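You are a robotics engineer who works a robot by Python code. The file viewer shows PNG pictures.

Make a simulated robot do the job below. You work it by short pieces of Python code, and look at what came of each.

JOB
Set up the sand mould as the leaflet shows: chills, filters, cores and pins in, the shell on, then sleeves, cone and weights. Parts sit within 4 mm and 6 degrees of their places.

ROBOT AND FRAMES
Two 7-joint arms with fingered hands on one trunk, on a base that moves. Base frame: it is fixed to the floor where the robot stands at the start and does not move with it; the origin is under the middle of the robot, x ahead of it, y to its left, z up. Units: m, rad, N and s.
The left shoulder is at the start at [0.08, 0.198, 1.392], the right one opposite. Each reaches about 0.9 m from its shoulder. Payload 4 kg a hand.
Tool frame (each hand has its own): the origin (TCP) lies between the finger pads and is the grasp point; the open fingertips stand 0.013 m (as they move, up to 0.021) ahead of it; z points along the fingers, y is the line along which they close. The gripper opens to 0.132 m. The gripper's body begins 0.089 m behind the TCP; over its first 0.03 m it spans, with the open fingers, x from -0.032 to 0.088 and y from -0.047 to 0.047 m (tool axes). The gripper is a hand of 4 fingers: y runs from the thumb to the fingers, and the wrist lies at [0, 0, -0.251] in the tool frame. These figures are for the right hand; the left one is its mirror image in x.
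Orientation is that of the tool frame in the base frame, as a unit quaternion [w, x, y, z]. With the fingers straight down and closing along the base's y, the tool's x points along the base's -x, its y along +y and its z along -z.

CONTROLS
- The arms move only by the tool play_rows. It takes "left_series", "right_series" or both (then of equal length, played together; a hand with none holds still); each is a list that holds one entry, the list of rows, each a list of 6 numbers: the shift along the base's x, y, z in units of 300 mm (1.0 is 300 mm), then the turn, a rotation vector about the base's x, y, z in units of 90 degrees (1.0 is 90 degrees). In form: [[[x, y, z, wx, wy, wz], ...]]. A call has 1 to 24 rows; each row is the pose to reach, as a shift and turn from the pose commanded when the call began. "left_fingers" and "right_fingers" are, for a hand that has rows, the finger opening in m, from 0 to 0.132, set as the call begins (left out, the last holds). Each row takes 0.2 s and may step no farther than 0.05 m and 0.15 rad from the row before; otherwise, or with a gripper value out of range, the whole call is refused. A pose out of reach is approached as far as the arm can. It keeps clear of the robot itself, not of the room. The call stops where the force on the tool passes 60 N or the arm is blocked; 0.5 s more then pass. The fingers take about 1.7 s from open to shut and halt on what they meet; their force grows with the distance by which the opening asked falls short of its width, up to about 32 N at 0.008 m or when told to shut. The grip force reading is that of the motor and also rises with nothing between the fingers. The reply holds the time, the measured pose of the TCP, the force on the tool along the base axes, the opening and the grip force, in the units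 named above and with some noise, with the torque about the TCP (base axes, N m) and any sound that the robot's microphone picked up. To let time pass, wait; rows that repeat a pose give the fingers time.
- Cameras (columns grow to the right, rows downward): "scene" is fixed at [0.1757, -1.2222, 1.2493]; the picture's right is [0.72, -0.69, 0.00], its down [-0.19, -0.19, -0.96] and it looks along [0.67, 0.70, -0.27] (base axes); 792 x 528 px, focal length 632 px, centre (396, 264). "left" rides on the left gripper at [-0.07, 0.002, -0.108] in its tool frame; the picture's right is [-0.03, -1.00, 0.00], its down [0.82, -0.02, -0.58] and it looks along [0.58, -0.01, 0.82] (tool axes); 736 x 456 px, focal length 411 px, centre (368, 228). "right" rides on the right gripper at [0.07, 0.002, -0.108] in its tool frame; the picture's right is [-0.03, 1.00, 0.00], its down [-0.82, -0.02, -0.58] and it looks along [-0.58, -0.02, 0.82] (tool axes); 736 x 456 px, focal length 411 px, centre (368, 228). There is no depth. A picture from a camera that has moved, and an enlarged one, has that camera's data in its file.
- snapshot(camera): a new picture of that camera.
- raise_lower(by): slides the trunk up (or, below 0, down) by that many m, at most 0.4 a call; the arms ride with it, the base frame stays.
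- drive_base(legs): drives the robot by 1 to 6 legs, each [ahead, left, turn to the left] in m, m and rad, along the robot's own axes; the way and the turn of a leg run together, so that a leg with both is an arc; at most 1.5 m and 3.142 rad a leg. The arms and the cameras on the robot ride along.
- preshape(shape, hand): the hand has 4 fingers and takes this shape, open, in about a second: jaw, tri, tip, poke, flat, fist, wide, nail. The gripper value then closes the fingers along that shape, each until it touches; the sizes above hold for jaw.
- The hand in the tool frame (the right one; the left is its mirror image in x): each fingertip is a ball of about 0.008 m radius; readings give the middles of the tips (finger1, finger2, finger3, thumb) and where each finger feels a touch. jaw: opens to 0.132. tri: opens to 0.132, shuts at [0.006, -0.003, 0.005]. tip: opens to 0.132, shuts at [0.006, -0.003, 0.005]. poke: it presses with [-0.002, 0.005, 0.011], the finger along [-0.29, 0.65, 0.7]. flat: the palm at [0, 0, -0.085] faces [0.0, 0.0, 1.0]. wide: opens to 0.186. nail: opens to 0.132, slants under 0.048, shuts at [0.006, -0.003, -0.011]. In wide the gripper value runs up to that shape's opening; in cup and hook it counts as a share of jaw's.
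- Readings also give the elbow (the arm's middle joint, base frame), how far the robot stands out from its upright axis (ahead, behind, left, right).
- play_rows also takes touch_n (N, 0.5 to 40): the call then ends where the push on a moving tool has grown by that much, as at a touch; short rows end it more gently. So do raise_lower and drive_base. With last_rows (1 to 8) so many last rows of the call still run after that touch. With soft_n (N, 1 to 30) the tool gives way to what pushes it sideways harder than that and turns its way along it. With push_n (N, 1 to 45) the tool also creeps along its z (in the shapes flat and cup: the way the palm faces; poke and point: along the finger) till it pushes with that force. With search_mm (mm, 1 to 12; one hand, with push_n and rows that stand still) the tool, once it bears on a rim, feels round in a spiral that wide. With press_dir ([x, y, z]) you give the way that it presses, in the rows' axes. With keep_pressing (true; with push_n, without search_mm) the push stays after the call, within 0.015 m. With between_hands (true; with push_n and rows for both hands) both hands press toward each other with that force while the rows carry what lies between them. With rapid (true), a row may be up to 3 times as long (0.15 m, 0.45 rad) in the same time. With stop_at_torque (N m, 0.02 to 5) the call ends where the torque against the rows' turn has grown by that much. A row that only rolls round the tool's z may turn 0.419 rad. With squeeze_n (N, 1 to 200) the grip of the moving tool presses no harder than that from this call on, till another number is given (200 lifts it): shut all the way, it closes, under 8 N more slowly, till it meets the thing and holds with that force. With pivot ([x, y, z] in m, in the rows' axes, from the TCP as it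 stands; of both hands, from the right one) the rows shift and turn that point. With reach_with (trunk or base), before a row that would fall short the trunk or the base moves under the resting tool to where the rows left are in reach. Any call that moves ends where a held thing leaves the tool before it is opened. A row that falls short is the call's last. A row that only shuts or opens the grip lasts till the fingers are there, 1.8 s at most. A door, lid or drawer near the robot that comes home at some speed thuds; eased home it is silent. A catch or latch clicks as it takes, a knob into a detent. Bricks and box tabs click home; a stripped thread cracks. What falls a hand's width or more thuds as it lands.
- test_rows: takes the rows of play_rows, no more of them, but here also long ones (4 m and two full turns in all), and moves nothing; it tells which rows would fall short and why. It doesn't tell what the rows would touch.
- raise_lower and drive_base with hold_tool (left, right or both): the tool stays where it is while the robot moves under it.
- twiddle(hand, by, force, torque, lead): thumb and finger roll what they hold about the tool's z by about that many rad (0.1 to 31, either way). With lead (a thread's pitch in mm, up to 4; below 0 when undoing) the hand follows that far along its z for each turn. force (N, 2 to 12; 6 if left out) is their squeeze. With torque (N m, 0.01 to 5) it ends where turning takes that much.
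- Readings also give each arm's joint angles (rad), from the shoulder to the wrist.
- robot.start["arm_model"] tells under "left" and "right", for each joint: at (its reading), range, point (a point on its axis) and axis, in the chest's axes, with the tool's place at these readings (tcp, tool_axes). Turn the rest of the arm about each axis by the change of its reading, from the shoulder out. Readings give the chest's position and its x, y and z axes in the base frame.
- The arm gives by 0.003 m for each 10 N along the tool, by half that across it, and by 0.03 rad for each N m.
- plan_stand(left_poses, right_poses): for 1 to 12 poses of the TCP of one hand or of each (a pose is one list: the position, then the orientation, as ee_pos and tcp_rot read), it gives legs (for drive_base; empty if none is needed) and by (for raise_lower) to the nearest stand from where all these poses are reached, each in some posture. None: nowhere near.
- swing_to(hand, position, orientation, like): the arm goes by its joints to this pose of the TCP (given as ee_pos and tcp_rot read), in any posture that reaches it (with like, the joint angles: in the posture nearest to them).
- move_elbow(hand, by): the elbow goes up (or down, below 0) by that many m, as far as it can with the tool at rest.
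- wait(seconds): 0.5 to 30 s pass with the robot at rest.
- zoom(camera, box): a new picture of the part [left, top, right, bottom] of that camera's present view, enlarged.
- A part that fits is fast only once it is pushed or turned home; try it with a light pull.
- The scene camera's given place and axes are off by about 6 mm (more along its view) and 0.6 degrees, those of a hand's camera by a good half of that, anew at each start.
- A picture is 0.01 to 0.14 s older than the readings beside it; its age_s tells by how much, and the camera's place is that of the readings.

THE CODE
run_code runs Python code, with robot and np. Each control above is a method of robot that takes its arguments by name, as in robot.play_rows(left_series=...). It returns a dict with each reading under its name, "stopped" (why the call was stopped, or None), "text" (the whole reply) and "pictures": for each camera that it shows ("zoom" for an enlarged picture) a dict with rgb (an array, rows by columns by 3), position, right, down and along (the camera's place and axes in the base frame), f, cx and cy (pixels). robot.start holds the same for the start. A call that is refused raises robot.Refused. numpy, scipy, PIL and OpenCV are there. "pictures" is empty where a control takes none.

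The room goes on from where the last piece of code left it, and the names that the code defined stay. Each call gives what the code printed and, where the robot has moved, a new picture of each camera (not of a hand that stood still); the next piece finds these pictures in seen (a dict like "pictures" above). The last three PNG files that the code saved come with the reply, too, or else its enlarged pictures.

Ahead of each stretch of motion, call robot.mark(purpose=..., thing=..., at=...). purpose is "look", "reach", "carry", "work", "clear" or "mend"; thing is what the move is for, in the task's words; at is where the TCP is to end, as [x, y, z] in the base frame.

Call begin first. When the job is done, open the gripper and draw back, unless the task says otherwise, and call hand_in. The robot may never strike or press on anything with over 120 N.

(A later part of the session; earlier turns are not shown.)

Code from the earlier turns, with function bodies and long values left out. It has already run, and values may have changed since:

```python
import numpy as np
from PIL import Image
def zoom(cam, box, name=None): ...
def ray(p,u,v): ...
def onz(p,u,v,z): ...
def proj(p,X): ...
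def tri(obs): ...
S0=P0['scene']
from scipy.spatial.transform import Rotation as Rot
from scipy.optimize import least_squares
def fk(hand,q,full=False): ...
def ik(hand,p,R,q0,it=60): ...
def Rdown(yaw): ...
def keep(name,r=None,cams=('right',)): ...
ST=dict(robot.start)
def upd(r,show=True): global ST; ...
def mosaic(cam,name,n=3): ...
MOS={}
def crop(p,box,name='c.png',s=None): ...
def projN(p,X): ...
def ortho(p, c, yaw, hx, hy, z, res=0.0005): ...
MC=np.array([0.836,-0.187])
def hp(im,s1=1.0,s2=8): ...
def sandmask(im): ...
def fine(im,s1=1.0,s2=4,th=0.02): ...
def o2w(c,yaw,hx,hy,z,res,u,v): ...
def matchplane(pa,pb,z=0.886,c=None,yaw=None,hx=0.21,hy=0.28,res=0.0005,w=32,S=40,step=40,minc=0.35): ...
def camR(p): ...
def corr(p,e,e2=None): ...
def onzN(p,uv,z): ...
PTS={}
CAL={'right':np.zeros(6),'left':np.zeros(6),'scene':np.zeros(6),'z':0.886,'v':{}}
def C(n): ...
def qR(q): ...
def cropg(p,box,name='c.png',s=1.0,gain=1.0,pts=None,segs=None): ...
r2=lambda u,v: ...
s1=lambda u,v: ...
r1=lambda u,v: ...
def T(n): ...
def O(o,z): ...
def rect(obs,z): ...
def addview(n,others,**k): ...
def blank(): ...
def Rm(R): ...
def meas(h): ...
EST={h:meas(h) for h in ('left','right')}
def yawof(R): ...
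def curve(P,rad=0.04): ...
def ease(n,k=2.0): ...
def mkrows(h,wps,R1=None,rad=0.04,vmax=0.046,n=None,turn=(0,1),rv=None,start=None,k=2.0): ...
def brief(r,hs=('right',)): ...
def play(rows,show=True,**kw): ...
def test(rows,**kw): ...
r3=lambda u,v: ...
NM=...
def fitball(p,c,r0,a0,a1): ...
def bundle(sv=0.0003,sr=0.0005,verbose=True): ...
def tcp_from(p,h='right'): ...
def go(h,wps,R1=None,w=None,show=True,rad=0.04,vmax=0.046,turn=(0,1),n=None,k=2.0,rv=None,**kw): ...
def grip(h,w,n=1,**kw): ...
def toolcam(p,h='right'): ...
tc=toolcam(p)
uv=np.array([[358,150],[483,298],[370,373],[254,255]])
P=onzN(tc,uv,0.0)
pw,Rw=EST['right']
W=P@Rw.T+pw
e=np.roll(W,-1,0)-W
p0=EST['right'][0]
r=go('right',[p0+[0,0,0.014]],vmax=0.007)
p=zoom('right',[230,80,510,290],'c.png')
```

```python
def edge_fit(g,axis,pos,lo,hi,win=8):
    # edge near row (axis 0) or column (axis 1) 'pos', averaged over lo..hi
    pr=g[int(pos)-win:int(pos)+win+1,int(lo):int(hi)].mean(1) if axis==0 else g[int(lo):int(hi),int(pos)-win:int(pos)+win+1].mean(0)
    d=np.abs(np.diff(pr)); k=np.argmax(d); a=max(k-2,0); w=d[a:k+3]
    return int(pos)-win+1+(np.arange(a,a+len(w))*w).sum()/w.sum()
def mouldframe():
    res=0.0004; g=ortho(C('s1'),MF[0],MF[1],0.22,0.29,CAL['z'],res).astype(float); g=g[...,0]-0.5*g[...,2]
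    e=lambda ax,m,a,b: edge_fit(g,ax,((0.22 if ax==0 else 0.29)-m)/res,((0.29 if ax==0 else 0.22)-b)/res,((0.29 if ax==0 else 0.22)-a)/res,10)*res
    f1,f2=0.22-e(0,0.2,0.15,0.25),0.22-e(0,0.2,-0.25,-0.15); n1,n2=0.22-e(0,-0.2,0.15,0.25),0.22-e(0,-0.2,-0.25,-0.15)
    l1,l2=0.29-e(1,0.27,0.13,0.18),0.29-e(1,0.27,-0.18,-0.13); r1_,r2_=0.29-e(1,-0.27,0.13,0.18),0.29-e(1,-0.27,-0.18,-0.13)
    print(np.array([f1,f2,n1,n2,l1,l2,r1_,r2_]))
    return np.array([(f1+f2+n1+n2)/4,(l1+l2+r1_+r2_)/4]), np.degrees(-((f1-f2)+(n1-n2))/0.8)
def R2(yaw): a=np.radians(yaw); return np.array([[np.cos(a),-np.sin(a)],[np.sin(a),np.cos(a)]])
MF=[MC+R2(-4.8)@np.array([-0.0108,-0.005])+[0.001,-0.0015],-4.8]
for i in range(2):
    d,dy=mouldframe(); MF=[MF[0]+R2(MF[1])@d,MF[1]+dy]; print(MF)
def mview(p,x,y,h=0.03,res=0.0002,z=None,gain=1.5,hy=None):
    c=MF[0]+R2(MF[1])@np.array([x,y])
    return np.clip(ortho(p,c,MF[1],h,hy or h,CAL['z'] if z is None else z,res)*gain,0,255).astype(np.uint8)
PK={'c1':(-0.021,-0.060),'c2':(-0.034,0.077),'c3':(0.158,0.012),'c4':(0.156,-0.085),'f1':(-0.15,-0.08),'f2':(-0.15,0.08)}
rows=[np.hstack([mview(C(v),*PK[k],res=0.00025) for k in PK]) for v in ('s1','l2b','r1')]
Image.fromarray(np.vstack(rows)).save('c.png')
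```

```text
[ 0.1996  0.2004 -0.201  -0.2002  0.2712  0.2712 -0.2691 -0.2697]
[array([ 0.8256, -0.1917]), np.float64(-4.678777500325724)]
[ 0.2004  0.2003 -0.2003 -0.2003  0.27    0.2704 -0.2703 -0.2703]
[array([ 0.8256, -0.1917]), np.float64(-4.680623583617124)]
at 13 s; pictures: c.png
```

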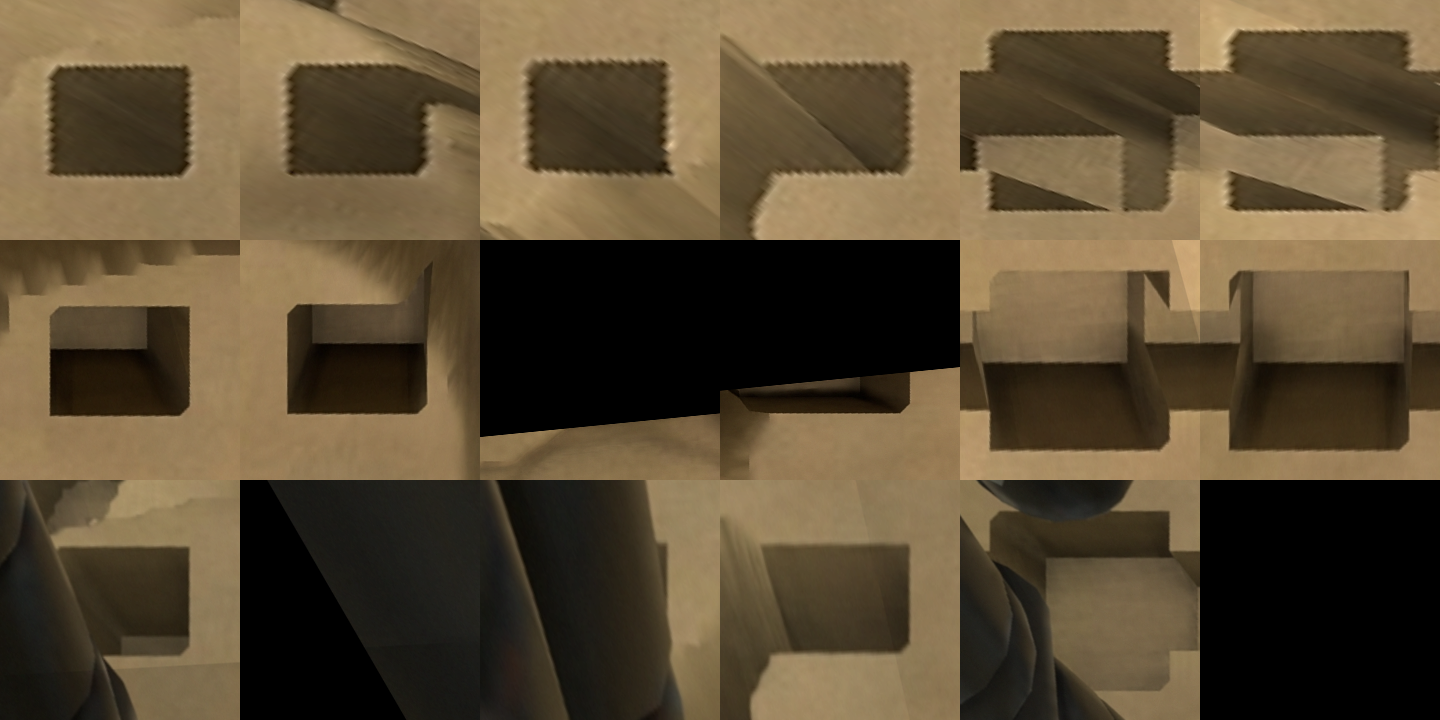

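```python
PK={'c1':(-0.02125,-0.060),'c2':(-0.03375,0.0775),'c3':(0.15875,0.0125),'c4':(0.15625,-0.085),'f1':(-0.15,-0.08),'f2':(-0.15,0.08),
    'pNR':(-0.16,-0.24),'pNL':(-0.16,0.24),'pFR':(0.16,-0.24),'pFL':(0.16,0.24)}
ZS=CAL['z']
def M2W(xy,z=None): return np.r_[MF[0]+R2(MF[1])@np.array(xy),ZS if z is None else z]
def W2M(X): return R2(-MF[1])@(np.array(X)[:2]-MF[0])
# freeze reference views of the sand
REF={n:C(n) for n in ('s1','l2b','r2b','r1','l1')}
tg=M2W(PK['c1'],ZS+0.032+0.008); print(tg)
robot.mark(purpose='carry',thing='first chill',at=tg.tolist())
p0=EST['right'][0]
r=go('right',[[p0[0],p0[1],0.955],[tg[0],tg[1],0.955],tg],Rdown(MF[1]+90-37),rad=[0.035,0.03],turn=(0.2,0.9),vmax=0.04)
print(r['right_fingertips'])
mosaic('right','h1')
cropg(MOS['h1'],[600,100,1600,900],'c.png',1.0,1.5);
```

```text
[ 0.7995 -0.2498  0.9254]
t 15.0 stopped: stopped in row 7 (right hand): the arm was blocked (arm near the robot's body); the commanded pose is now the measured one
right [ 0.7473 -0.4445  0.9532] yaw 23.9 zax [-0.007 -0.008 -1.   ] F [-0.2, -0.7, -1.2] T [-0.01, -0.02, -0.01] w 0.0098 gf 13.7
{'right_touch': [[0.0152, 0.0011, 0.0016], [-0.0141, 0.0028, 0.0033], [-0.0153, -0.0034, 0.0022], [0.0157, -0.0074, 0.003]], "right joints allow a turn about the tool's z of": [3.491, 0.0], 'stops so far': 1, 'stopped in row 7 (right hand)': "the arm was blocked (arm near the robot's body); the commanded pose is now the measured one"}
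[[0.0187, 0.0059, 0.0015], [-0.0178, 0.0066, 0.0025], [-0.0186, -0.0071, 0.0031], [0.0193, -0.0092, 0.0033]]
at 15 s; pictures: scene, right, c.png
```

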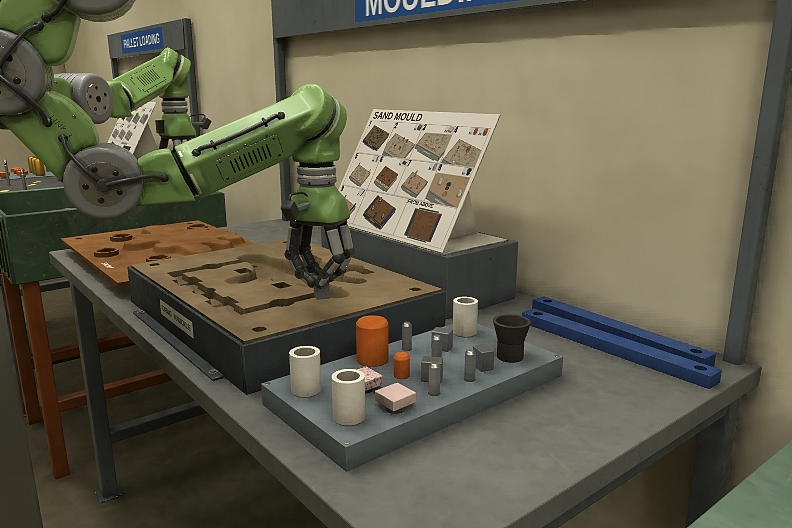

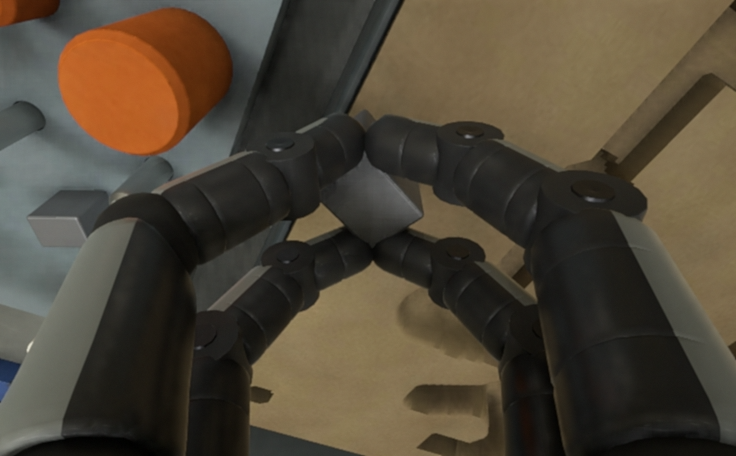

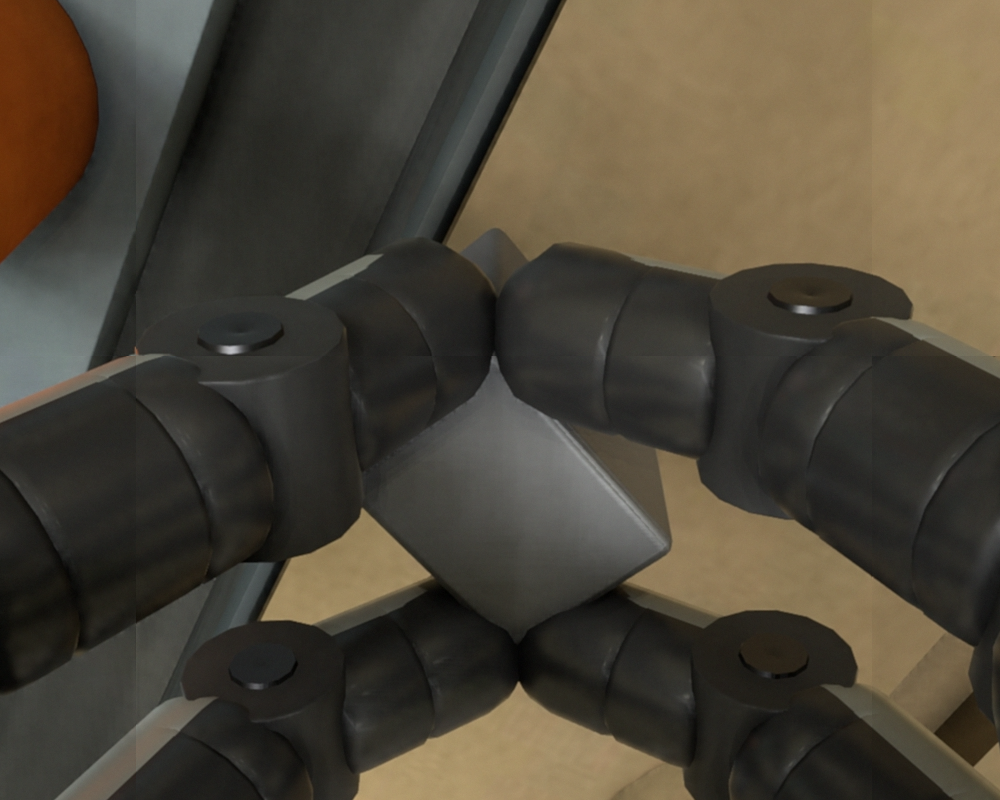

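```python
print(ST['right_joint angles'],ST['right_elbow'],ST['chest position'])
q=ST['right_joint angles']; _,_,pts,ax=fk('right',q,True); print(pts)
rows=mkrows('right',[[tg[0],tg[1],0.955],tg],Rdown(MF[1]+90-37),rad=0.03,vmax=0.04)
test({'right':rows})
rows2=mkrows('right',[[0.83,-0.42,0.955],[tg[0],tg[1],0.955],tg],Rdown(MF[1]+90-37),rad=0.03,vmax=0.04)
test({'right':rows2})
tg4=M2W(PK['c4'],ZS+0.04)
rows3=mkrows('right',[[tg4[0],tg4[1],0.955],tg4],Rdown(MF[1]+90-37),rad=0.03,vmax=0.04)
test({'right':rows3})
```

```text
[0.387, -0.738, 1.15, 1.541, 2.107, 2.552, -0.271] [0.4722, -0.3268, 1.1255] [0.4093, -0.1353, 1.3888]
[[ 0.0772 -0.1961  0.1005]
 [ 0.0774 -0.1962  0.0005]
 [-0.027  -0.1537 -0.124 ]
 [ 0.0661 -0.1917 -0.2632]
 [ 0.1624 -0.2309 -0.2601]
 [ 0.3406 -0.3035 -0.1823]
 [ 0.3405 -0.3042 -0.2523]]
every row is in reach
right fingertips at the last pose, as now bent (base frame): [[0.784, -0.259, 0.923], [0.808, -0.233, 0.923], [0.817, -0.241, 0.922], [0.794, -0.27, 0.922]]
every row is in reach
right fingertips at the last pose, as now bent (base frame): [[0.784, -0.259, 0.923], [0.808, -0.233, 0.923], [0.817, -0.241, 0.922], [0.794, -0.27, 0.922]]
every row is in reach
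right fingertips at the last pose, as now bent (base frame): [[0.958, -0.299, 0.923], [0.982, -0.272, 0.923], [0.992, -0.281, 0.922], [0.969, -0.31, 0.922]]
at 15 s; pictures: scene
```

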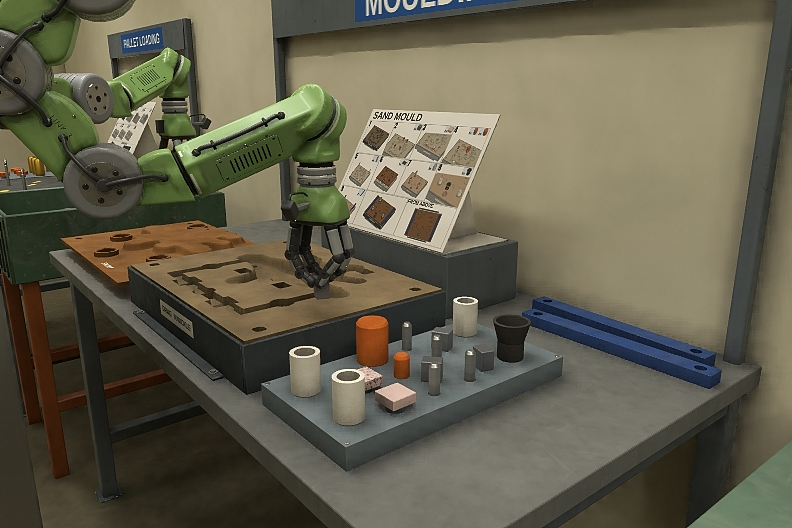

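```python
r=go('right',[[0.81,-0.38,0.955],[tg[0],tg[1],0.955],tg],Rdown(MF[1]+90-37),rad=[0.06,0.03],turn=(0,0.9),vmax=0.04)
print(r['right_fingertips'],r['right_joint angles'])
mosaic('right','h2')
cropg(MOS['h2'],[600,100,1600,900],'c.png',1.0,1.5);
```

```text
t 17.1 stopped: None
right [ 0.7998 -0.2496  0.9249] yaw 48.2 zax [ 0.003 -0.001 -1.   ] F [0.1, -0.4, -1.4] T [0.01, -0.02, -0.02] w 0.0093 gf 14.3
{'right_touch': [[0.015, 0.0009, 0.0017], [-0.0136, 0.0029, 0.0027], [-0.0151, -0.0031, 0.0026], [0.0162, -0.0078, 0.0026]], "right joints allow a turn about the tool's z of": [3.316, -3.316], 'stops so far': 1}
[[0.0175, 0.0053, 0.0023], [-0.0178, 0.0066, 0.0025], [-0.0186, -0.0071, 0.0031], [0.0193, -0.0092, 0.0033]] [-0.269, -0.503, 0.948, 1.482, 2.166, 2.487, 0.014]
at 17 s; pictures: scene, right, c.png
```

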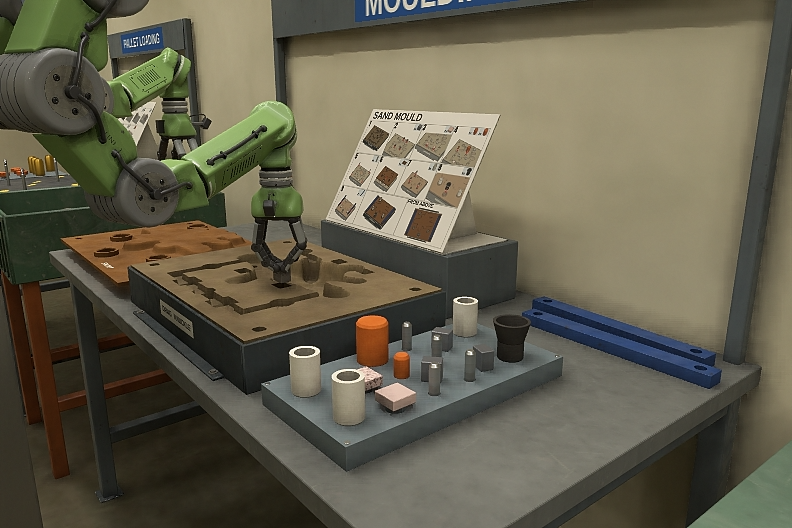

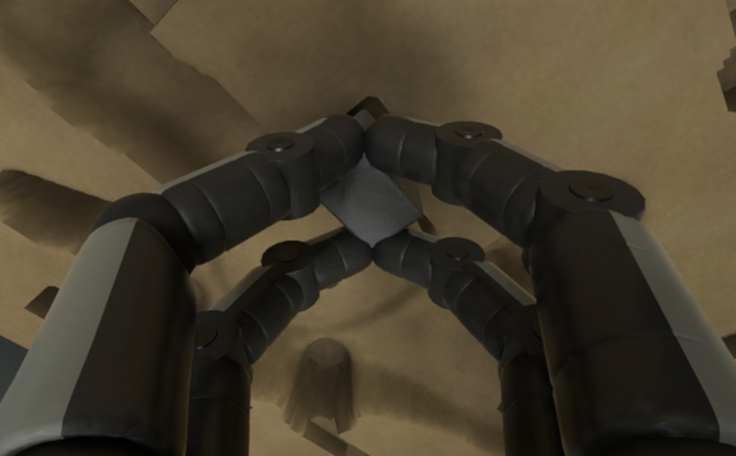

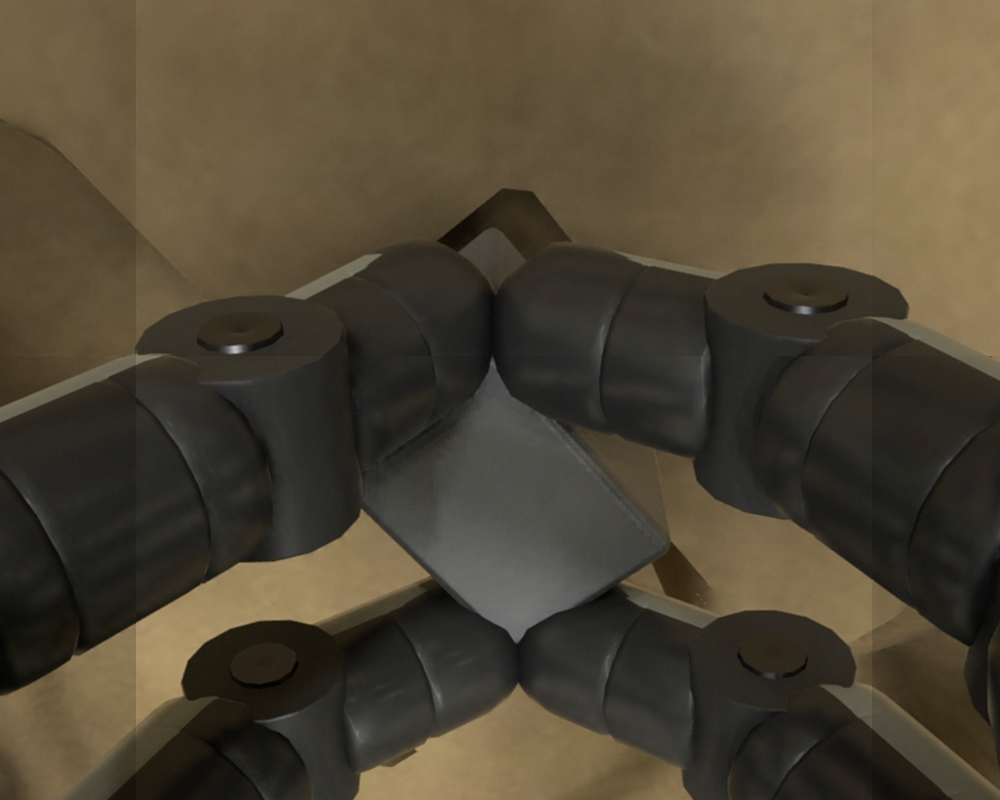

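```python
def locate(p,refs=None,verbose=True,hx=0.13,hy=0.16,z=None):
    q=corr(p,CAL[p['cam']]); z=ZS if z is None else z
    c=onz(q,q['cx'],q['cy'],z)[:2]; U=[];X=[]
    for n in (refs or REF):
        m=matchplane(q,REF[n],z=z,c=c,yaw=MF[1],hx=hx,hy=hy,w=24,S=14,step=24,minc=0.45)
        for x in m: U.append(x[0]); X.append(x[4])
    U=np.array(U); X=np.array(X)
    def f(e): return np.r_[((onzN(corr(q,np.zeros(6),e),U,z)-X)[:,:2]/0.0002).ravel()*min(1,(40/len(U))**0.5),e[:3]/0.0012,e[3:]/0.002]
    s=least_squares(f,np.zeros(6),x_scale=0.001,loss='soft_l1')
    o=corr(q,np.zeros(6),s.x)
    if verbose: print('locate n',len(U),'corr',(s.x*1000).round(1),'rms',np.median(np.linalg.norm((onzN(o,U,z)-X)[:,:2],axis=1)).round(5))
    return o
def tcp_of(q,h='right'):
    tc=corr(NM[h],CAL[h]); R=camR(q)@camR(tc).T; return q['position']-R@tc['position'],R
def szoom(X,half=0.04,name=None):
    s=corr(dict(S0,cam='scene'),CAL['scene']); uv=projN(s,np.array(X)); hw=max(66,half*632/np.linalg.norm(np.array(X)-s['position'])*1.5)
    p=zoom('scene',[uv[0]-hw,uv[1]-hw/1.5,uv[0]+hw,uv[1]+hw/1.5],name); p=dict(p,cam='scene'); return corr(p,CAL['scene'])
H=locate(MOS['h2']); pt,Rt=tcp_of(H); print(pt,yawof(Rt),Rt[:,2],EST['right'][0])
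SZm=szoom(M2W(PK['c1'],ZS+0.015))
def boxsegs(c,R,d):
    V=np.array([[sx,sy,sz] for sx in (-1,1) for sy in (-1,1) for sz in (-1,1)])*np.array(d)/2@R.T+c
    return [[V[i],V[j]] for i in range(8) for j in range(i) if bin(i^j).count('1')==1]
def rectseg(xy,dx,dy,z=None): return [[M2W(np.array(xy)+[a*dx/2,b*dy/2],z) for a,b in ((1,1),(1,-1),(-1,-1),(-1,1),(1,1))]]
Rz=lambda y: Rot.from_euler('z',y,degrees=True).as_matrix()
c0=pt+Rt@np.array([-0.0003,-0.0008,0.016])
sg=boxsegs(c0,Rz(yawof(Rt)+37),(0.03,0.022,0.032))+rectseg(PK['c1'],0.0275,0.035)
cropg(SZm,[296,164,496,364],'d.png',4,1.8,segs=sg); cropg(SZm,[296,164,496,364],'e.png',4,1.8)
cropg(H,[900,250,1350,800],'c.png',1.6,1.8,segs=sg);
```

```text
locate n 42 corr [-0.9 -1.  -0.2  1.7  2.1 -1.5] rms 5e-05
[ 0.7992 -0.2507  0.926 ] 48.18172147945528 [-0.0001  0.0006 -1.    ] [ 0.7997 -0.2497  0.9252]
at 17 s; pictures: d.png, e.png, c.png
```

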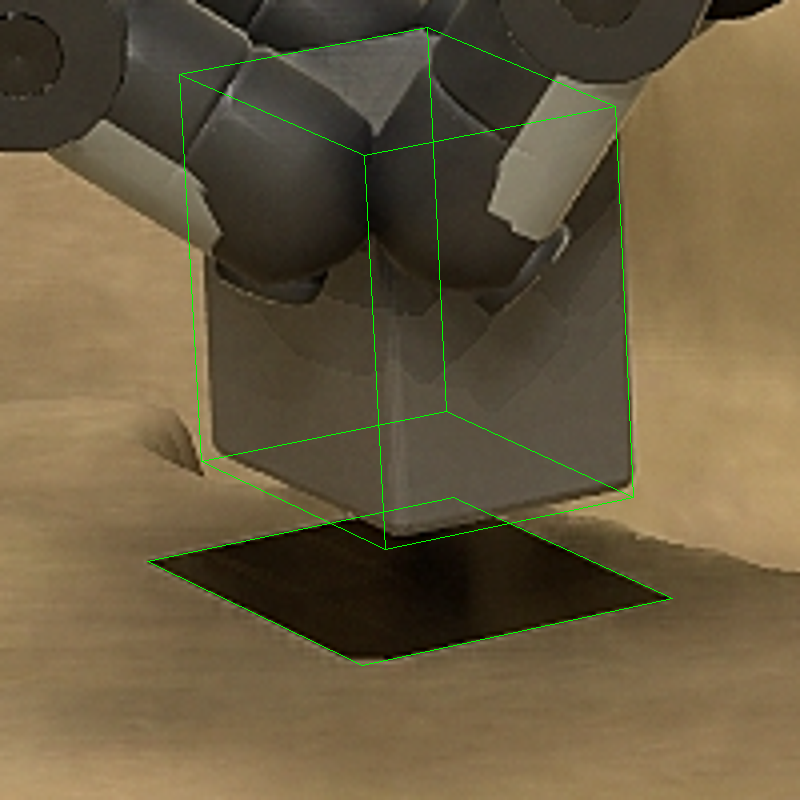

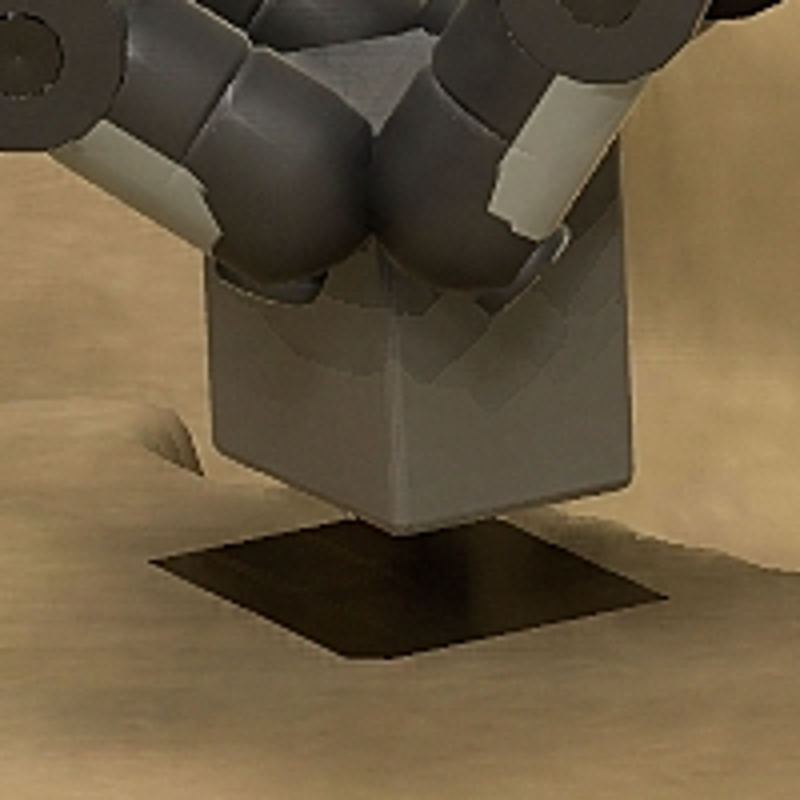

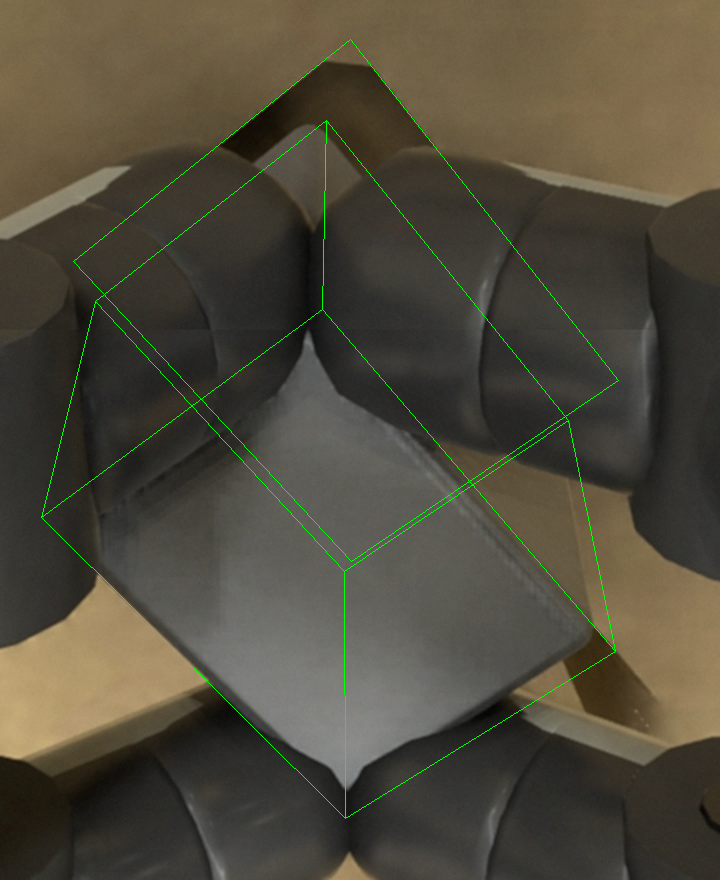

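```python
def silres(obs,c,R,d,rho):
    # signed miss distance of each ray from a rounded box (0 on the outline)
    h=np.array(d)/2-rho; out=[]
    V=np.array([[sx,sy,sz] for sx in (-1,1) for sy in (-1,1) for sz in (-1,1)])*h@R.T+c
    from scipy.spatial import ConvexHull
    for cam,uv in obs:
        P=projN(cam,V); hull=ConvexHull(P); dep=(c-cam['position'])@cam['along']
        sd=(np.asarray(uv)@hull.equations[:,:2].T+hull.equations[:,2]).max(1)
        out.append(sd*dep/cam['f']-rho)
    return np.concatenate(out)
def fitbox(obs,c0,yaw0,d0,rho=0.0012,sd=0.0003,st=0.02,sz=0.002):
    def un(x): return c0+x[:3],Rot.from_rotvec([x[4],x[5],0]).as_matrix()@Rz(yaw0+np.degrees(x[3])),np.array(d0)+x[6:9]
    f=lambda x: np.r_[silres(obs,*un(x),rho)/0.00015,x[:2]/0.01,x[2]/sz,x[3]/0.2,x[4:6]/st,x[6:9]/sd]
    s=least_squares(f,np.zeros(9),x_scale=0.001,loss='soft_l1',diff_step=None)
    c,R,d=un(s.x); print('box c',c,'yaw %.1f'%(yaw0+np.degrees(s.x[3])),'tilt',np.degrees(s.x[4:6]).round(1),'d',d,'res',np.abs(silres(obs,c,R,d,rho)).mean().round(5))
    return c,R,d
us=np.array([(206,262),(212,440),(621,150),(632,475),(230,459),(380,529),(420,532),(620,490),(290,54),(420,29)])/4+[296,164]
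uh=np.array([(100,575),(275,738),(470,712),(580,647),(256,161),(295,128),(335,137),(358,172),(569,490),(590,615)])/1.6+[900,250]
c,R,d=fitbox([(SZm,us),(H,uh)],c0,yawof(Rt)+37,(0.03,0.022,0.032),sd=0.001)
bot=c-R[:,2]*d[2]/2; print('bottom in mould',W2M(bot)-PK['c1'],bot[2]-ZS)
```

```text
box c [ 0.7998 -0.2525  0.9108] yaw 86.0 tilt [0.1 0.6] d [0.0297 0.0218 0.0319] res 9e-05
bottom in mould [ 0.0003 -0.0027] 0.009462711988545869
at 17 s; pictures: none, as the robot has not moved
```

```python
def insert(h,dxy,dyaw,gap,depth,touch=4,tilt=None,**kw):
    p0,R0_=EST[h]; dxy=np.r_[dxy[:2],0]
    R1=Rz(dyaw)@R0_
    if tilt is not None: R1=Rot.from_rotvec([tilt[0],tilt[1],0]).as_matrix()@R1
    rv=Rot.from_matrix(R1@R0_.T).as_rotvec()
    zs=[max(gap-0.004,0.001)]; n=max(1,int(np.ceil((gap+depth-zs[0])/0.005)))
    zs+=list(np.linspace(zs[0],gap+depth,n+1)[1:])
    rows=np.array([np.r_[(dxy-[0,0,z])/0.3,rv/(np.pi/2)] for z in zs])
    r=play({h:rows},touch_n=touch,**kw); print('went down',round(p0[2]-r[h+'_ee_pos'][2],4),'of',round(gap+depth,4)); return r
robot.mark(purpose='carry',thing='first chill',at=M2W(PK['c1'],ZS+0.013).tolist())
r=insert('right',M2W(PK['c1'])-bot,-0.7,0.0095,0.018)
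SZm=szoom(M2W(PK['c1'],ZS+0.015)); cropg(SZm,[296,164,496,364],'e.png',3,1.8);
```

```text
t 18.4 stopped: stopped in row 4 (right hand): the force on the tool changed by as much as was asked; the commanded pose now lies on the row's line, as far along as the tool got
right [ 0.7996 -0.246   0.9133] yaw 47.6 zax [ 0.  0. -1.] F [-1.2, -1.4, -1.1] T [0.01, 0.04, -0.01] w 0.0092 gf 14.1
{'right_touch': [[0.0154, 0.0012, 0.0036], [-0.014, 0.0026, 0.0038], [-0.0154, -0.002, 0.0036], [0.0159, -0.0066, 0.0028]], "right joints allow a turn about the tool's z of": [3.142, -3.316], 'stops so far': 1, 'stopped in row 4 (right hand)': "the force on the tool changed by as much as was asked; the commanded pose now lies on the row's line, as far along as the tool got"}
went down 0.0119 of 0.0275
at 18 s; pictures: scene, right, e.png
```

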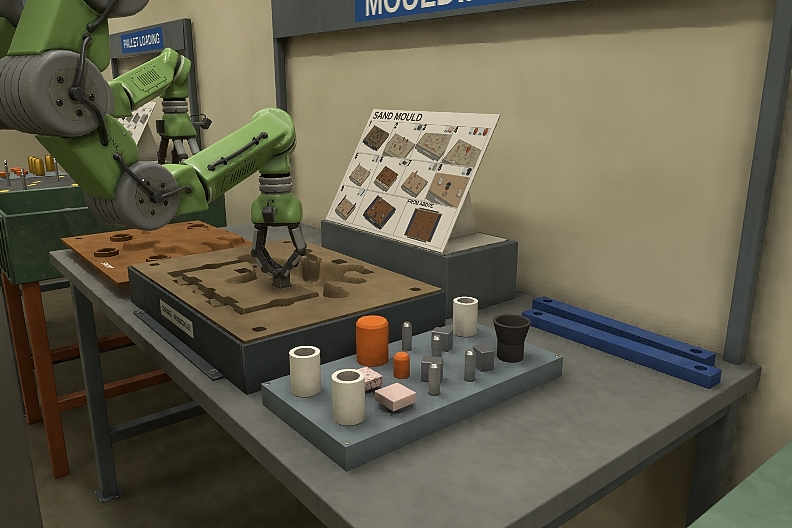

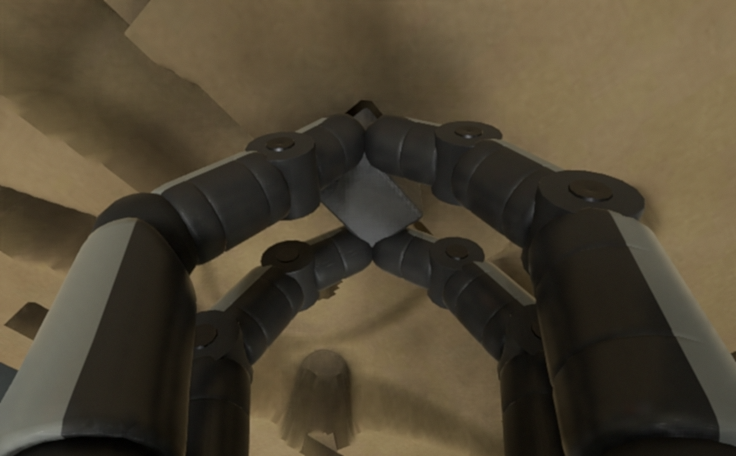

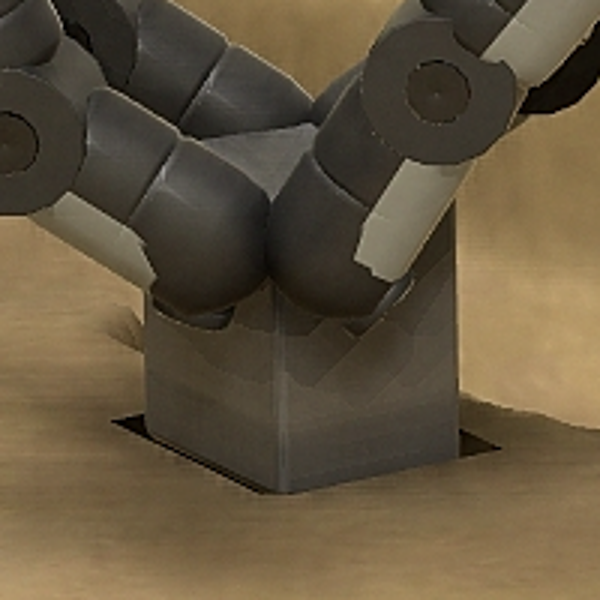

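```python
inhand=(camR(H).T@(c-H['position']),camR(H).T@R)
def quick(name,n=2,h='right'):
    return mosaic(h,name,n)
H=locate(quick('h3')); c=H['position']+camR(H)@inhand[0]; R=camR(H)@inhand[1]
bot=c-R[:,2]*0.016; print('bottom in mould',W2M(bot)-PK['c1'],bot[2]-ZS,np.degrees(np.arctan2(R[1,0],R[0,0])),R[:,2])
sg=boxsegs(c,R,(0.03,0.022,0.032))+rectseg(PK['c1'],0.0275,0.035)
cropg(SZm,[296,164,496,364],'d.png',3,1.8,segs=sg);
```

```text
locate n 31 corr [ 0.5 -0.9 -0.3 -0.2 -0.6 -0.2] rms 5e-05
bottom in mould [0.0004 0.0003] -0.0018598568764519596 85.45403653562285 [ 0.0104 -0.001   0.9999]
at 18 s; pictures: d.png
```

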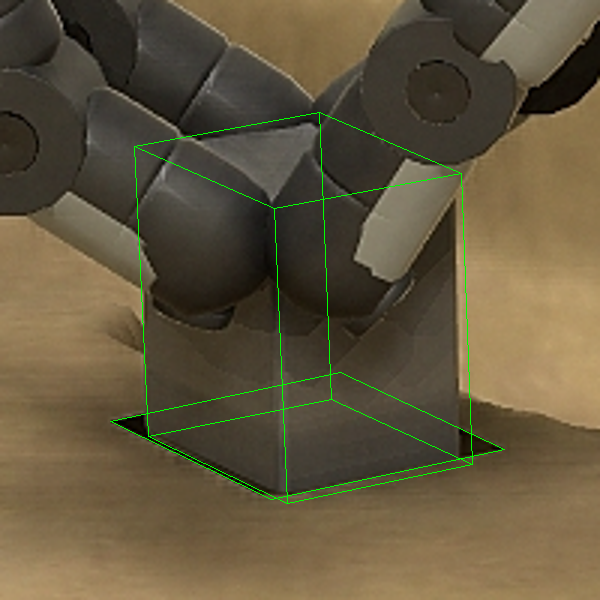

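```python
r=insert('right',np.array([-0.0008,-0.0005]),0,0.0,0.0155,touch=6)
SZm=szoom(M2W(PK['c1'],ZS+0.015)); cropg(SZm,[296,164,496,364],'e.png',3,1.8);
```

```text
t 19.7 stopped: None
right [ 0.7993 -0.2485  0.8981] yaw 47.6 zax [ 0.  0. -1.] F [-1.6, 0.6, -1.0] T [0.0, 0.01, -0.02] w 0.0093 gf 14.0
{'right_touch': [[0.0154, 0.0008, 0.0023], [-0.0138, 0.0035, 0.0037], [-0.0159, -0.0034, 0.0029], [0.0166, -0.0068, 0.0027]], "right joints allow a turn about the tool's z of": [3.142, -3.316], 'stops so far': 1}
went down 0.0152 of 0.0155
at 20 s; pictures: scene, right, e.png
```

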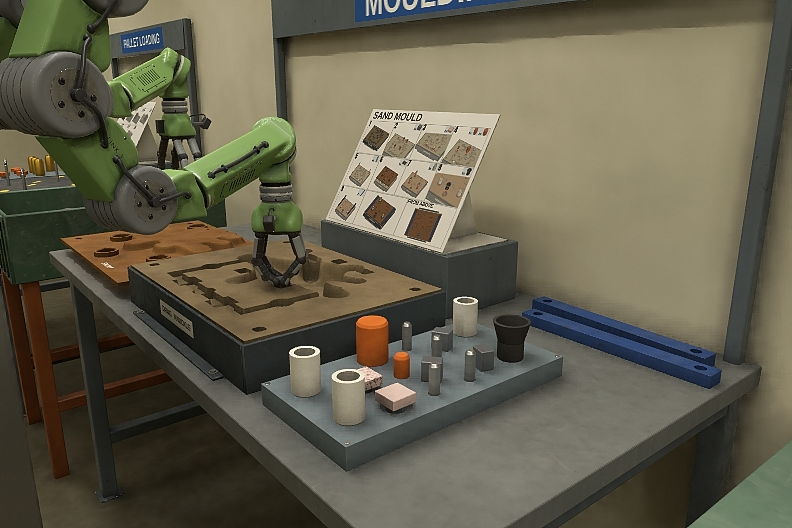

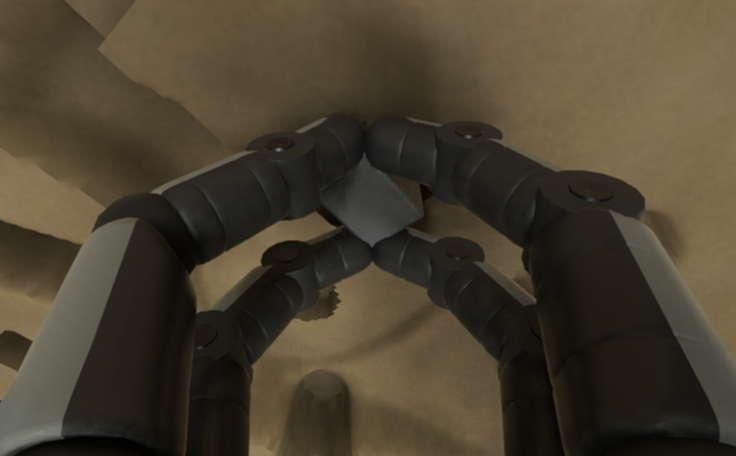

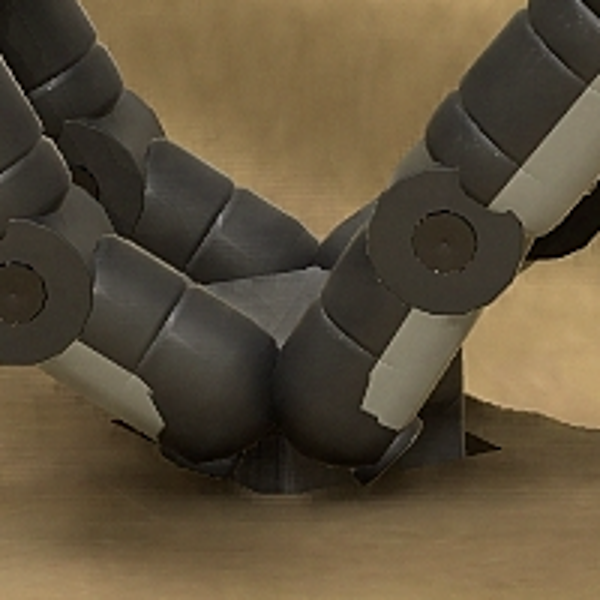

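```python
tc=toolcam(dict(f=410.6,cx=368,cy=228,rgb=None))
def onx(u,v,x):
    o,d=ray(tc,u,v); return o+d*(x-o[0])/d[0]
for x in (0.028,0.030):
  for w,obs in {0.0:[(466,132),(590,192)],0.027:[(525,131),(646,196)],0.036:[(542,131),(662,199)],0.132:[(680,137),(722,210)]}.items():
    print(x,w,[onx(*o,x) for o in obs])
  print('far',onx(459,250,x-0.036),onx(505,253,x-0.036),onx(513,254,x-0.036))
```

```text
0.028 0.0 [array([ 0.028 ,  0.0222, -0.0142]), array([ 0.028 ,  0.0384, -0.0424])]
0.028 0.027 [array([ 0.028 ,  0.0357, -0.0145]), array([ 0.028 ,  0.0471, -0.0441])]
0.028 0.036 [array([ 0.028 ,  0.0395, -0.0147]), array([ 0.028 ,  0.0492, -0.0452])]
0.028 0.132 [array([ 0.028 ,  0.0675, -0.0198]), array([ 0.028 ,  0.0565, -0.0489])]
far [-0.008   0.0245 -0.0126] [-0.008   0.037  -0.0143] [-0.008   0.0391 -0.0148]
0.03 0.0 [array([ 0.03  ,  0.0211, -0.0191]), array([ 0.03  ,  0.0364, -0.0458])]
0.03 0.027 [array([ 0.03  ,  0.0338, -0.0193]), array([ 0.03  ,  0.0446, -0.0474])]
0.03 0.036 [array([ 0.03  ,  0.0374, -0.0196]), array([ 0.03  ,  0.0466, -0.0484])]
0.03 0.132 [array([ 0.03  ,  0.0639, -0.0244]), array([ 0.03  ,  0.0535, -0.0519])]
far [-0.006   0.0238 -0.0151] [-0.006   0.036  -0.0168] [-0.006   0.0381 -0.0173]
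at 20 s; pictures: none, as the robot has not moved
```

```python
PTS['pinD']=[s1(1051,338)]
pd=O(s1(1051,338),T('pinC')[0][2]); del PTS['pinD']
ZT=T('scr')[0][2]-0.001; print('tray z',ZT)
zsl=T('sl1')[0][2]
OB={'pinA':('c',T('pinA')[0],0.008),'pinB':('c',T('pinB')[0],0.008),'pinC':('c',T('pinC')[0],0.008),'pinD':('c',pd,0.008),
 'score':('c',T('score')[0],0.012),'bcore':('c',T('bcore')[0],0.025),'sl1':('c',T('sl1')[0],0.02),'sl3':('c',T('sl3')[0],0.02),'sl2':('c',O(s1(368,482),zsl),0.02)}
cb=O(s1(1275,372),ZT); 
for z in (0.89,0.895,0.90): print(z,O(s1(1284,173),z),cb)
OB['cone']=('c',O(s1(1284,173),0.897),0.028)
zc=T('k1a')[0][2]
for k,obs in {'K2':[r2(365,274),r2(455,361),r2(367,454),r2(271,371)],'K3':[r2(321,701),r2(457,739),r2(447,814),r2(314,775)],'K4':[r2(725,765),r2(836,718),r2(884,790),r2(776,835)]}.items():
    c,L,an=rect(obs,zc); i=int(np.argmax(L)); y=np.mean([an[i],an[(i+2)%4]]); OB[k]=('b',c,y,0.015,0.011)
zf=T('f2a')[0][2]
c,L,an=rect([s1(643,518),s1(748,576),s1(622,628),s1(518,567)],zf); print(c,L,an); OB['F2']=('b',c,an[1],0.02,0.02)
c,L,an=rect([r3(783,241),r3(524,180),r1(30,421),r1(187,413)],zf); print(c,L,an); OB['F1']=('b',c,an[1],0.02,0.02)
OB['mould']=('b',M2W((0,0)),MF[1],0.205,0.275)
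for k,v in OB.items(): print(k,v[1:])
def fingers(w,ws=None,pair=1):
    S=[]
    for sx in (1,-1):
        ww=w if (sx==pair or ws is None) else ws
        for sy in (1,-1):
            P=np.array([[0.018*sx,sy*(ww/2+0.008),0.005],[0.018*sx,sy*(min(ww/2+0.021,0.018+0.0+ww*0.36+0.008)),-0.017],[0.018*sx,sy*(0.039+min(ww,0.07)*0.25),-0.046],[0.018*sx,sy*0.036,-0.089]]); rr=[0.0085,0.0115,0.012,0.012]
            for i in range(3):
                for t in np.linspace(0,1,5): S.append(np.r_[P[i]*(1-t)+P[i+1]*t,rr[i]*(1-t)+rr[i+1]*t])
    return np.array(S)
def sdist(o,P):
    d=P[:,:2]-o[1][:2]
    if o[0]=='c': h=np.linalg.norm(d,axis=1)-o[2]
    else:
        q=np.abs(d@R2(o[2]))-[o[3],o[4]]; h=np.linalg.norm(np.maximum(q,0),axis=1)+np.minimum(q.max(1),0)
    v=P[:,2]-o[1][2]
    return np.hypot(np.maximum(h,0),np.maximum(v,0))+np.minimum(np.maximum(h,v),0)
def clearance(p,R,w,skip=(),obs=None,pair=1,wc=None):
    out={}
    for S in (fingers(w),fingers(w/2+(wc or 0)/2,w/2,pair),fingers(wc or 0,0,pair)):
        P=S[:,:3]@R.T+p
        for k,o in (obs or OB).items():
            if k in skip: continue
            out[k]=min(out.get(k,1),(sdist(o,P)-S[:,3]).min())
    k=min(out,key=out.get); return round(out[k],4),k
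for k in ('K2','K3','K4'):
    o=OB[k]
    for name,dy,w in (('short',0,0.022),('long',90,0.03)):
        for fl in (0,180):
            yaw=(o[2]+dy+fl+180)%360-180; R=Rdown(yaw)
            for pair in (1,-1):
                p=np.r_[o[1][:2],zc-0.006]-R@np.array([0.018*pair,0,0.004])
                print(k,name,'yaw %.0f'%yaw,'pair',pair,clearance(p,R,w+0.008,(k,),pair=pair,wc=w))
```

```text
tray z 0.8333019417842528
0.89 [ 0.9502 -0.675   0.89  ] [ 0.942  -0.6812  0.8333]
0.895 [ 0.9393 -0.6828  0.895 ] [ 0.942  -0.6812  0.8333]
0.9 [ 0.9283 -0.6906  0.9   ] [ 0.942  -0.6812  0.8333]
[ 0.6927 -0.6774  0.8571] [0.0395 0.0393 0.0393 0.0396] [85.5 -2.8 85.8 -2.6]
[ 0.6946 -0.6067  0.8571] [0.0396 0.0403 0.0427 0.045 ] [ 85.5  -5.5 -88.3  -9. ]
pinA (array([ 0.8412, -0.5476,  0.8798]), 0.008)
pinB (array([ 0.8353, -0.6192,  0.8799]), 0.008)
pinC (array([ 0.7596, -0.6854,  0.8801]), 0.008)
pinD (array([ 0.8299, -0.6904,  0.8801]), 0.008)
score (array([ 0.7657, -0.6136,  0.8693]), 0.012)
bcore (array([ 0.7712, -0.5415,  0.9004]), 0.025)
sl1 (array([ 0.6334, -0.5565,  0.8944]), 0.02)
sl3 (array([ 0.9628, -0.5682,  0.8944]), 0.02)
sl2 (array([ 0.629 , -0.6572,  0.8944]), 0.02)
cone (array([ 0.9349, -0.6859,  0.897 ]), 0.028)
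K2 (array([ 0.7896, -0.6533,  0.8656]), np.float64(-53.6), 0.015, 0.011)
K3 (array([ 0.8763, -0.6784,  0.8656]), np.float64(67.35), 0.015, 0.011)
K4 (array([ 0.8848, -0.5857,  0.8656]), np.float64(-66.8), 0.015, 0.011)
F2 (array([ 0.6927, -0.6774,  0.8571]), np.float64(-2.8), 0.02, 0.02)
F1 (array([ 0.6946, -0.6067,  0.8571]), np.float64(-5.5), 0.02, 0.02)
mould (array([ 0.8256, -0.1917,  0.8854]), np.float64(-4.680623583617124), 0.205, 0.275)
K2 short yaw -54 pair 1 (np.float64(-0.0087), 'pinC')
K2 short yaw -54 pair -1 (np.float64(-0.0097), 'score')
K2 short yaw 126 pair 1 (np.float64(-0.0097), 'score')
K2 short yaw 126 pair -1 (np.float64(-0.0087), 'pinC')
K2 long yaw 36 pair 1 (np.float64(-0.0085), 'score')
K2 long yaw 36 pair -1 (np.float64(-0.0094), 'pinC')
K2 long yaw -144 pair 1 (np.float64(-0.0094), 'pinC')
K2 long yaw -144 pair -1 (np.float64(-0.0085), 'score')
K3 short yaw 67 pair 1 (np.float64(-0.0156), 'cone')
K3 short yaw 67 pair -1 (np.float64(-0.0156), 'cone')
K3 short yaw -113 pair 1 (np.float64(-0.0156), 'cone')
K3 short yaw -113 pair -1 (np.float64(-0.0156), 'cone')
K3 long yaw 157 pair 1 (np.float64(-0.0158), 'pinD')
K3 long yaw 157 pair -1 (np.float64(-0.0179), 'cone')
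K3 long yaw -23 pair 1 (np.float64(-0.0179), 'cone')
K3 long yaw -23 pair -1 (np.float64(-0.0158), 'pinD')
K4 short yaw -67 pair 1 (np.float64(0.0054), 'pinB')
K4 short yaw -67 pair -1 (np.float64(-0.0029), 'pinA')
K4 short yaw 113 pair 1 (np.float64(-0.0029), 'pinA')
K4 short yaw 113 pair -1 (np.float64(0.0054), 'pinB')
K4 long yaw 23 pair 1 (np.float64(0.0085), 'pinA')
K4 long yaw 23 pair -1 (np.float64(-0.0029), 'pinA')
K4 long yaw -157 pair 1 (np.float64(-0.0029), 'pinA')
K4 long yaw -157 pair -1 (np.float64(0.0085), 'pinA')
at 20 s; pictures: none, as the robot has not moved
```

```python
def Rtilt(yaw,t): return Rdown(yaw)@Rot.from_euler('y',t,degrees=True).as_matrix()
for k in ('K2','K3','K4'):
    o=OB[k]
    for dy in (36.3,-36.3):
        yaw=(o[2]+dy+90)%180-90
        print(k,'diag yaw %.0f'%yaw,clearance(np.r_[o[1][:2],zc-0.002],Rdown(yaw),0.022,(k,)))
    for name,dy,w in (('short',0,0.022),('long',90,0.03)):
        for fl in (0,180):
            yaw=(o[2]+dy+fl+180)%360-180; res_=[]
            for t in (0,15,25,35,45):
                R=Rtilt(yaw,-t)
                p=np.r_[o[1][:2],zc-0.006]-R@np.array([0.018,0,0.004])
                c_=clearance(p,R,w+0.007,(k,),wc=w); res_.append('%d:%.1f %s'%(t,c_[0]*1000,c_[1]))
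            print(k,name,'yaw %.0f'%yaw,res_,(R@[-0.036,0,0])[2].round(3))
```

```text
K2 diag yaw -17 (np.float64(-0.0111), 'pinC')
K2 diag yaw -90 (np.float64(-0.0053), 'pinC')
K2 short yaw -54 ['0:-8.4 pinC', '15:-4.0 pinC', '25:-1.0 pinC', '35:1.4 pinC', '45:2.7 pinC'] 0.025
K2 short yaw 126 ['0:-9.7 score', '15:-11.4 pinC', '25:-11.8 pinC', '35:-10.8 pinC', '45:-9.2 pinC'] 0.025
K2 long yaw 36 ['0:-8.0 score', '15:-7.1 score', '25:-6.2 score', '35:-5.4 score', '45:-4.5 score'] 0.025
K2 long yaw -144 ['0:-9.4 pinC', '15:-8.6 score', '25:-8.8 score', '35:-8.7 score', '45:-9.5 score'] 0.025
K3 diag yaw -76 (np.float64(-0.0194), 'cone')
K3 diag yaw 31 (np.float64(-0.0114), 'cone')
K3 short yaw 67 ['0:-15.2 cone', '15:-14.0 cone', '25:-14.7 cone', '35:-13.6 cone', '45:-11.8 cone'] 0.025
K3 short yaw -113 ['0:-15.2 cone', '15:-19.1 cone', '25:-20.5 cone', '35:-20.9 cone', '45:-21.1 cone'] 0.025
K3 long yaw 157 ['0:-15.8 pinD', '15:-12.6 pinD', '25:-10.8 pinD', '35:-8.0 pinD', '45:-5.4 cone'] 0.025
K3 long yaw -23 ['0:-17.9 cone', '15:-14.5 cone', '25:-12.5 cone', '35:-9.6 cone', '45:-5.7 cone'] 0.025
K4 diag yaw -30 (np.float64(0.0031), 'pinB')
K4 diag yaw 77 (np.float64(0.0015), 'pinA')
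K4 short yaw -67 ['0:5.7 pinB', '15:9.1 pinB', '25:10.0 sl3', '35:10.6 sl3', '45:9.9 pinA'] 0.025
K4 short yaw 113 ['0:-3.0 pinA', '15:0.8 pinA', '25:2.0 pinB', '35:1.8 pinB', '45:2.7 pinB'] 0.025
K4 long yaw 23 ['0:8.7 pinA', '15:2.9 pinA', '25:-1.2 pinA', '35:-5.1 pinA', '45:-7.9 pinA'] 0.025
K4 long yaw -157 ['0:-2.6 pinA', '15:-0.9 pinA', '25:1.4 pinA', '35:4.2 pinA', '45:7.4 pinA'] 0.025
at 20 s; pictures: none, as the robot has not moved
```

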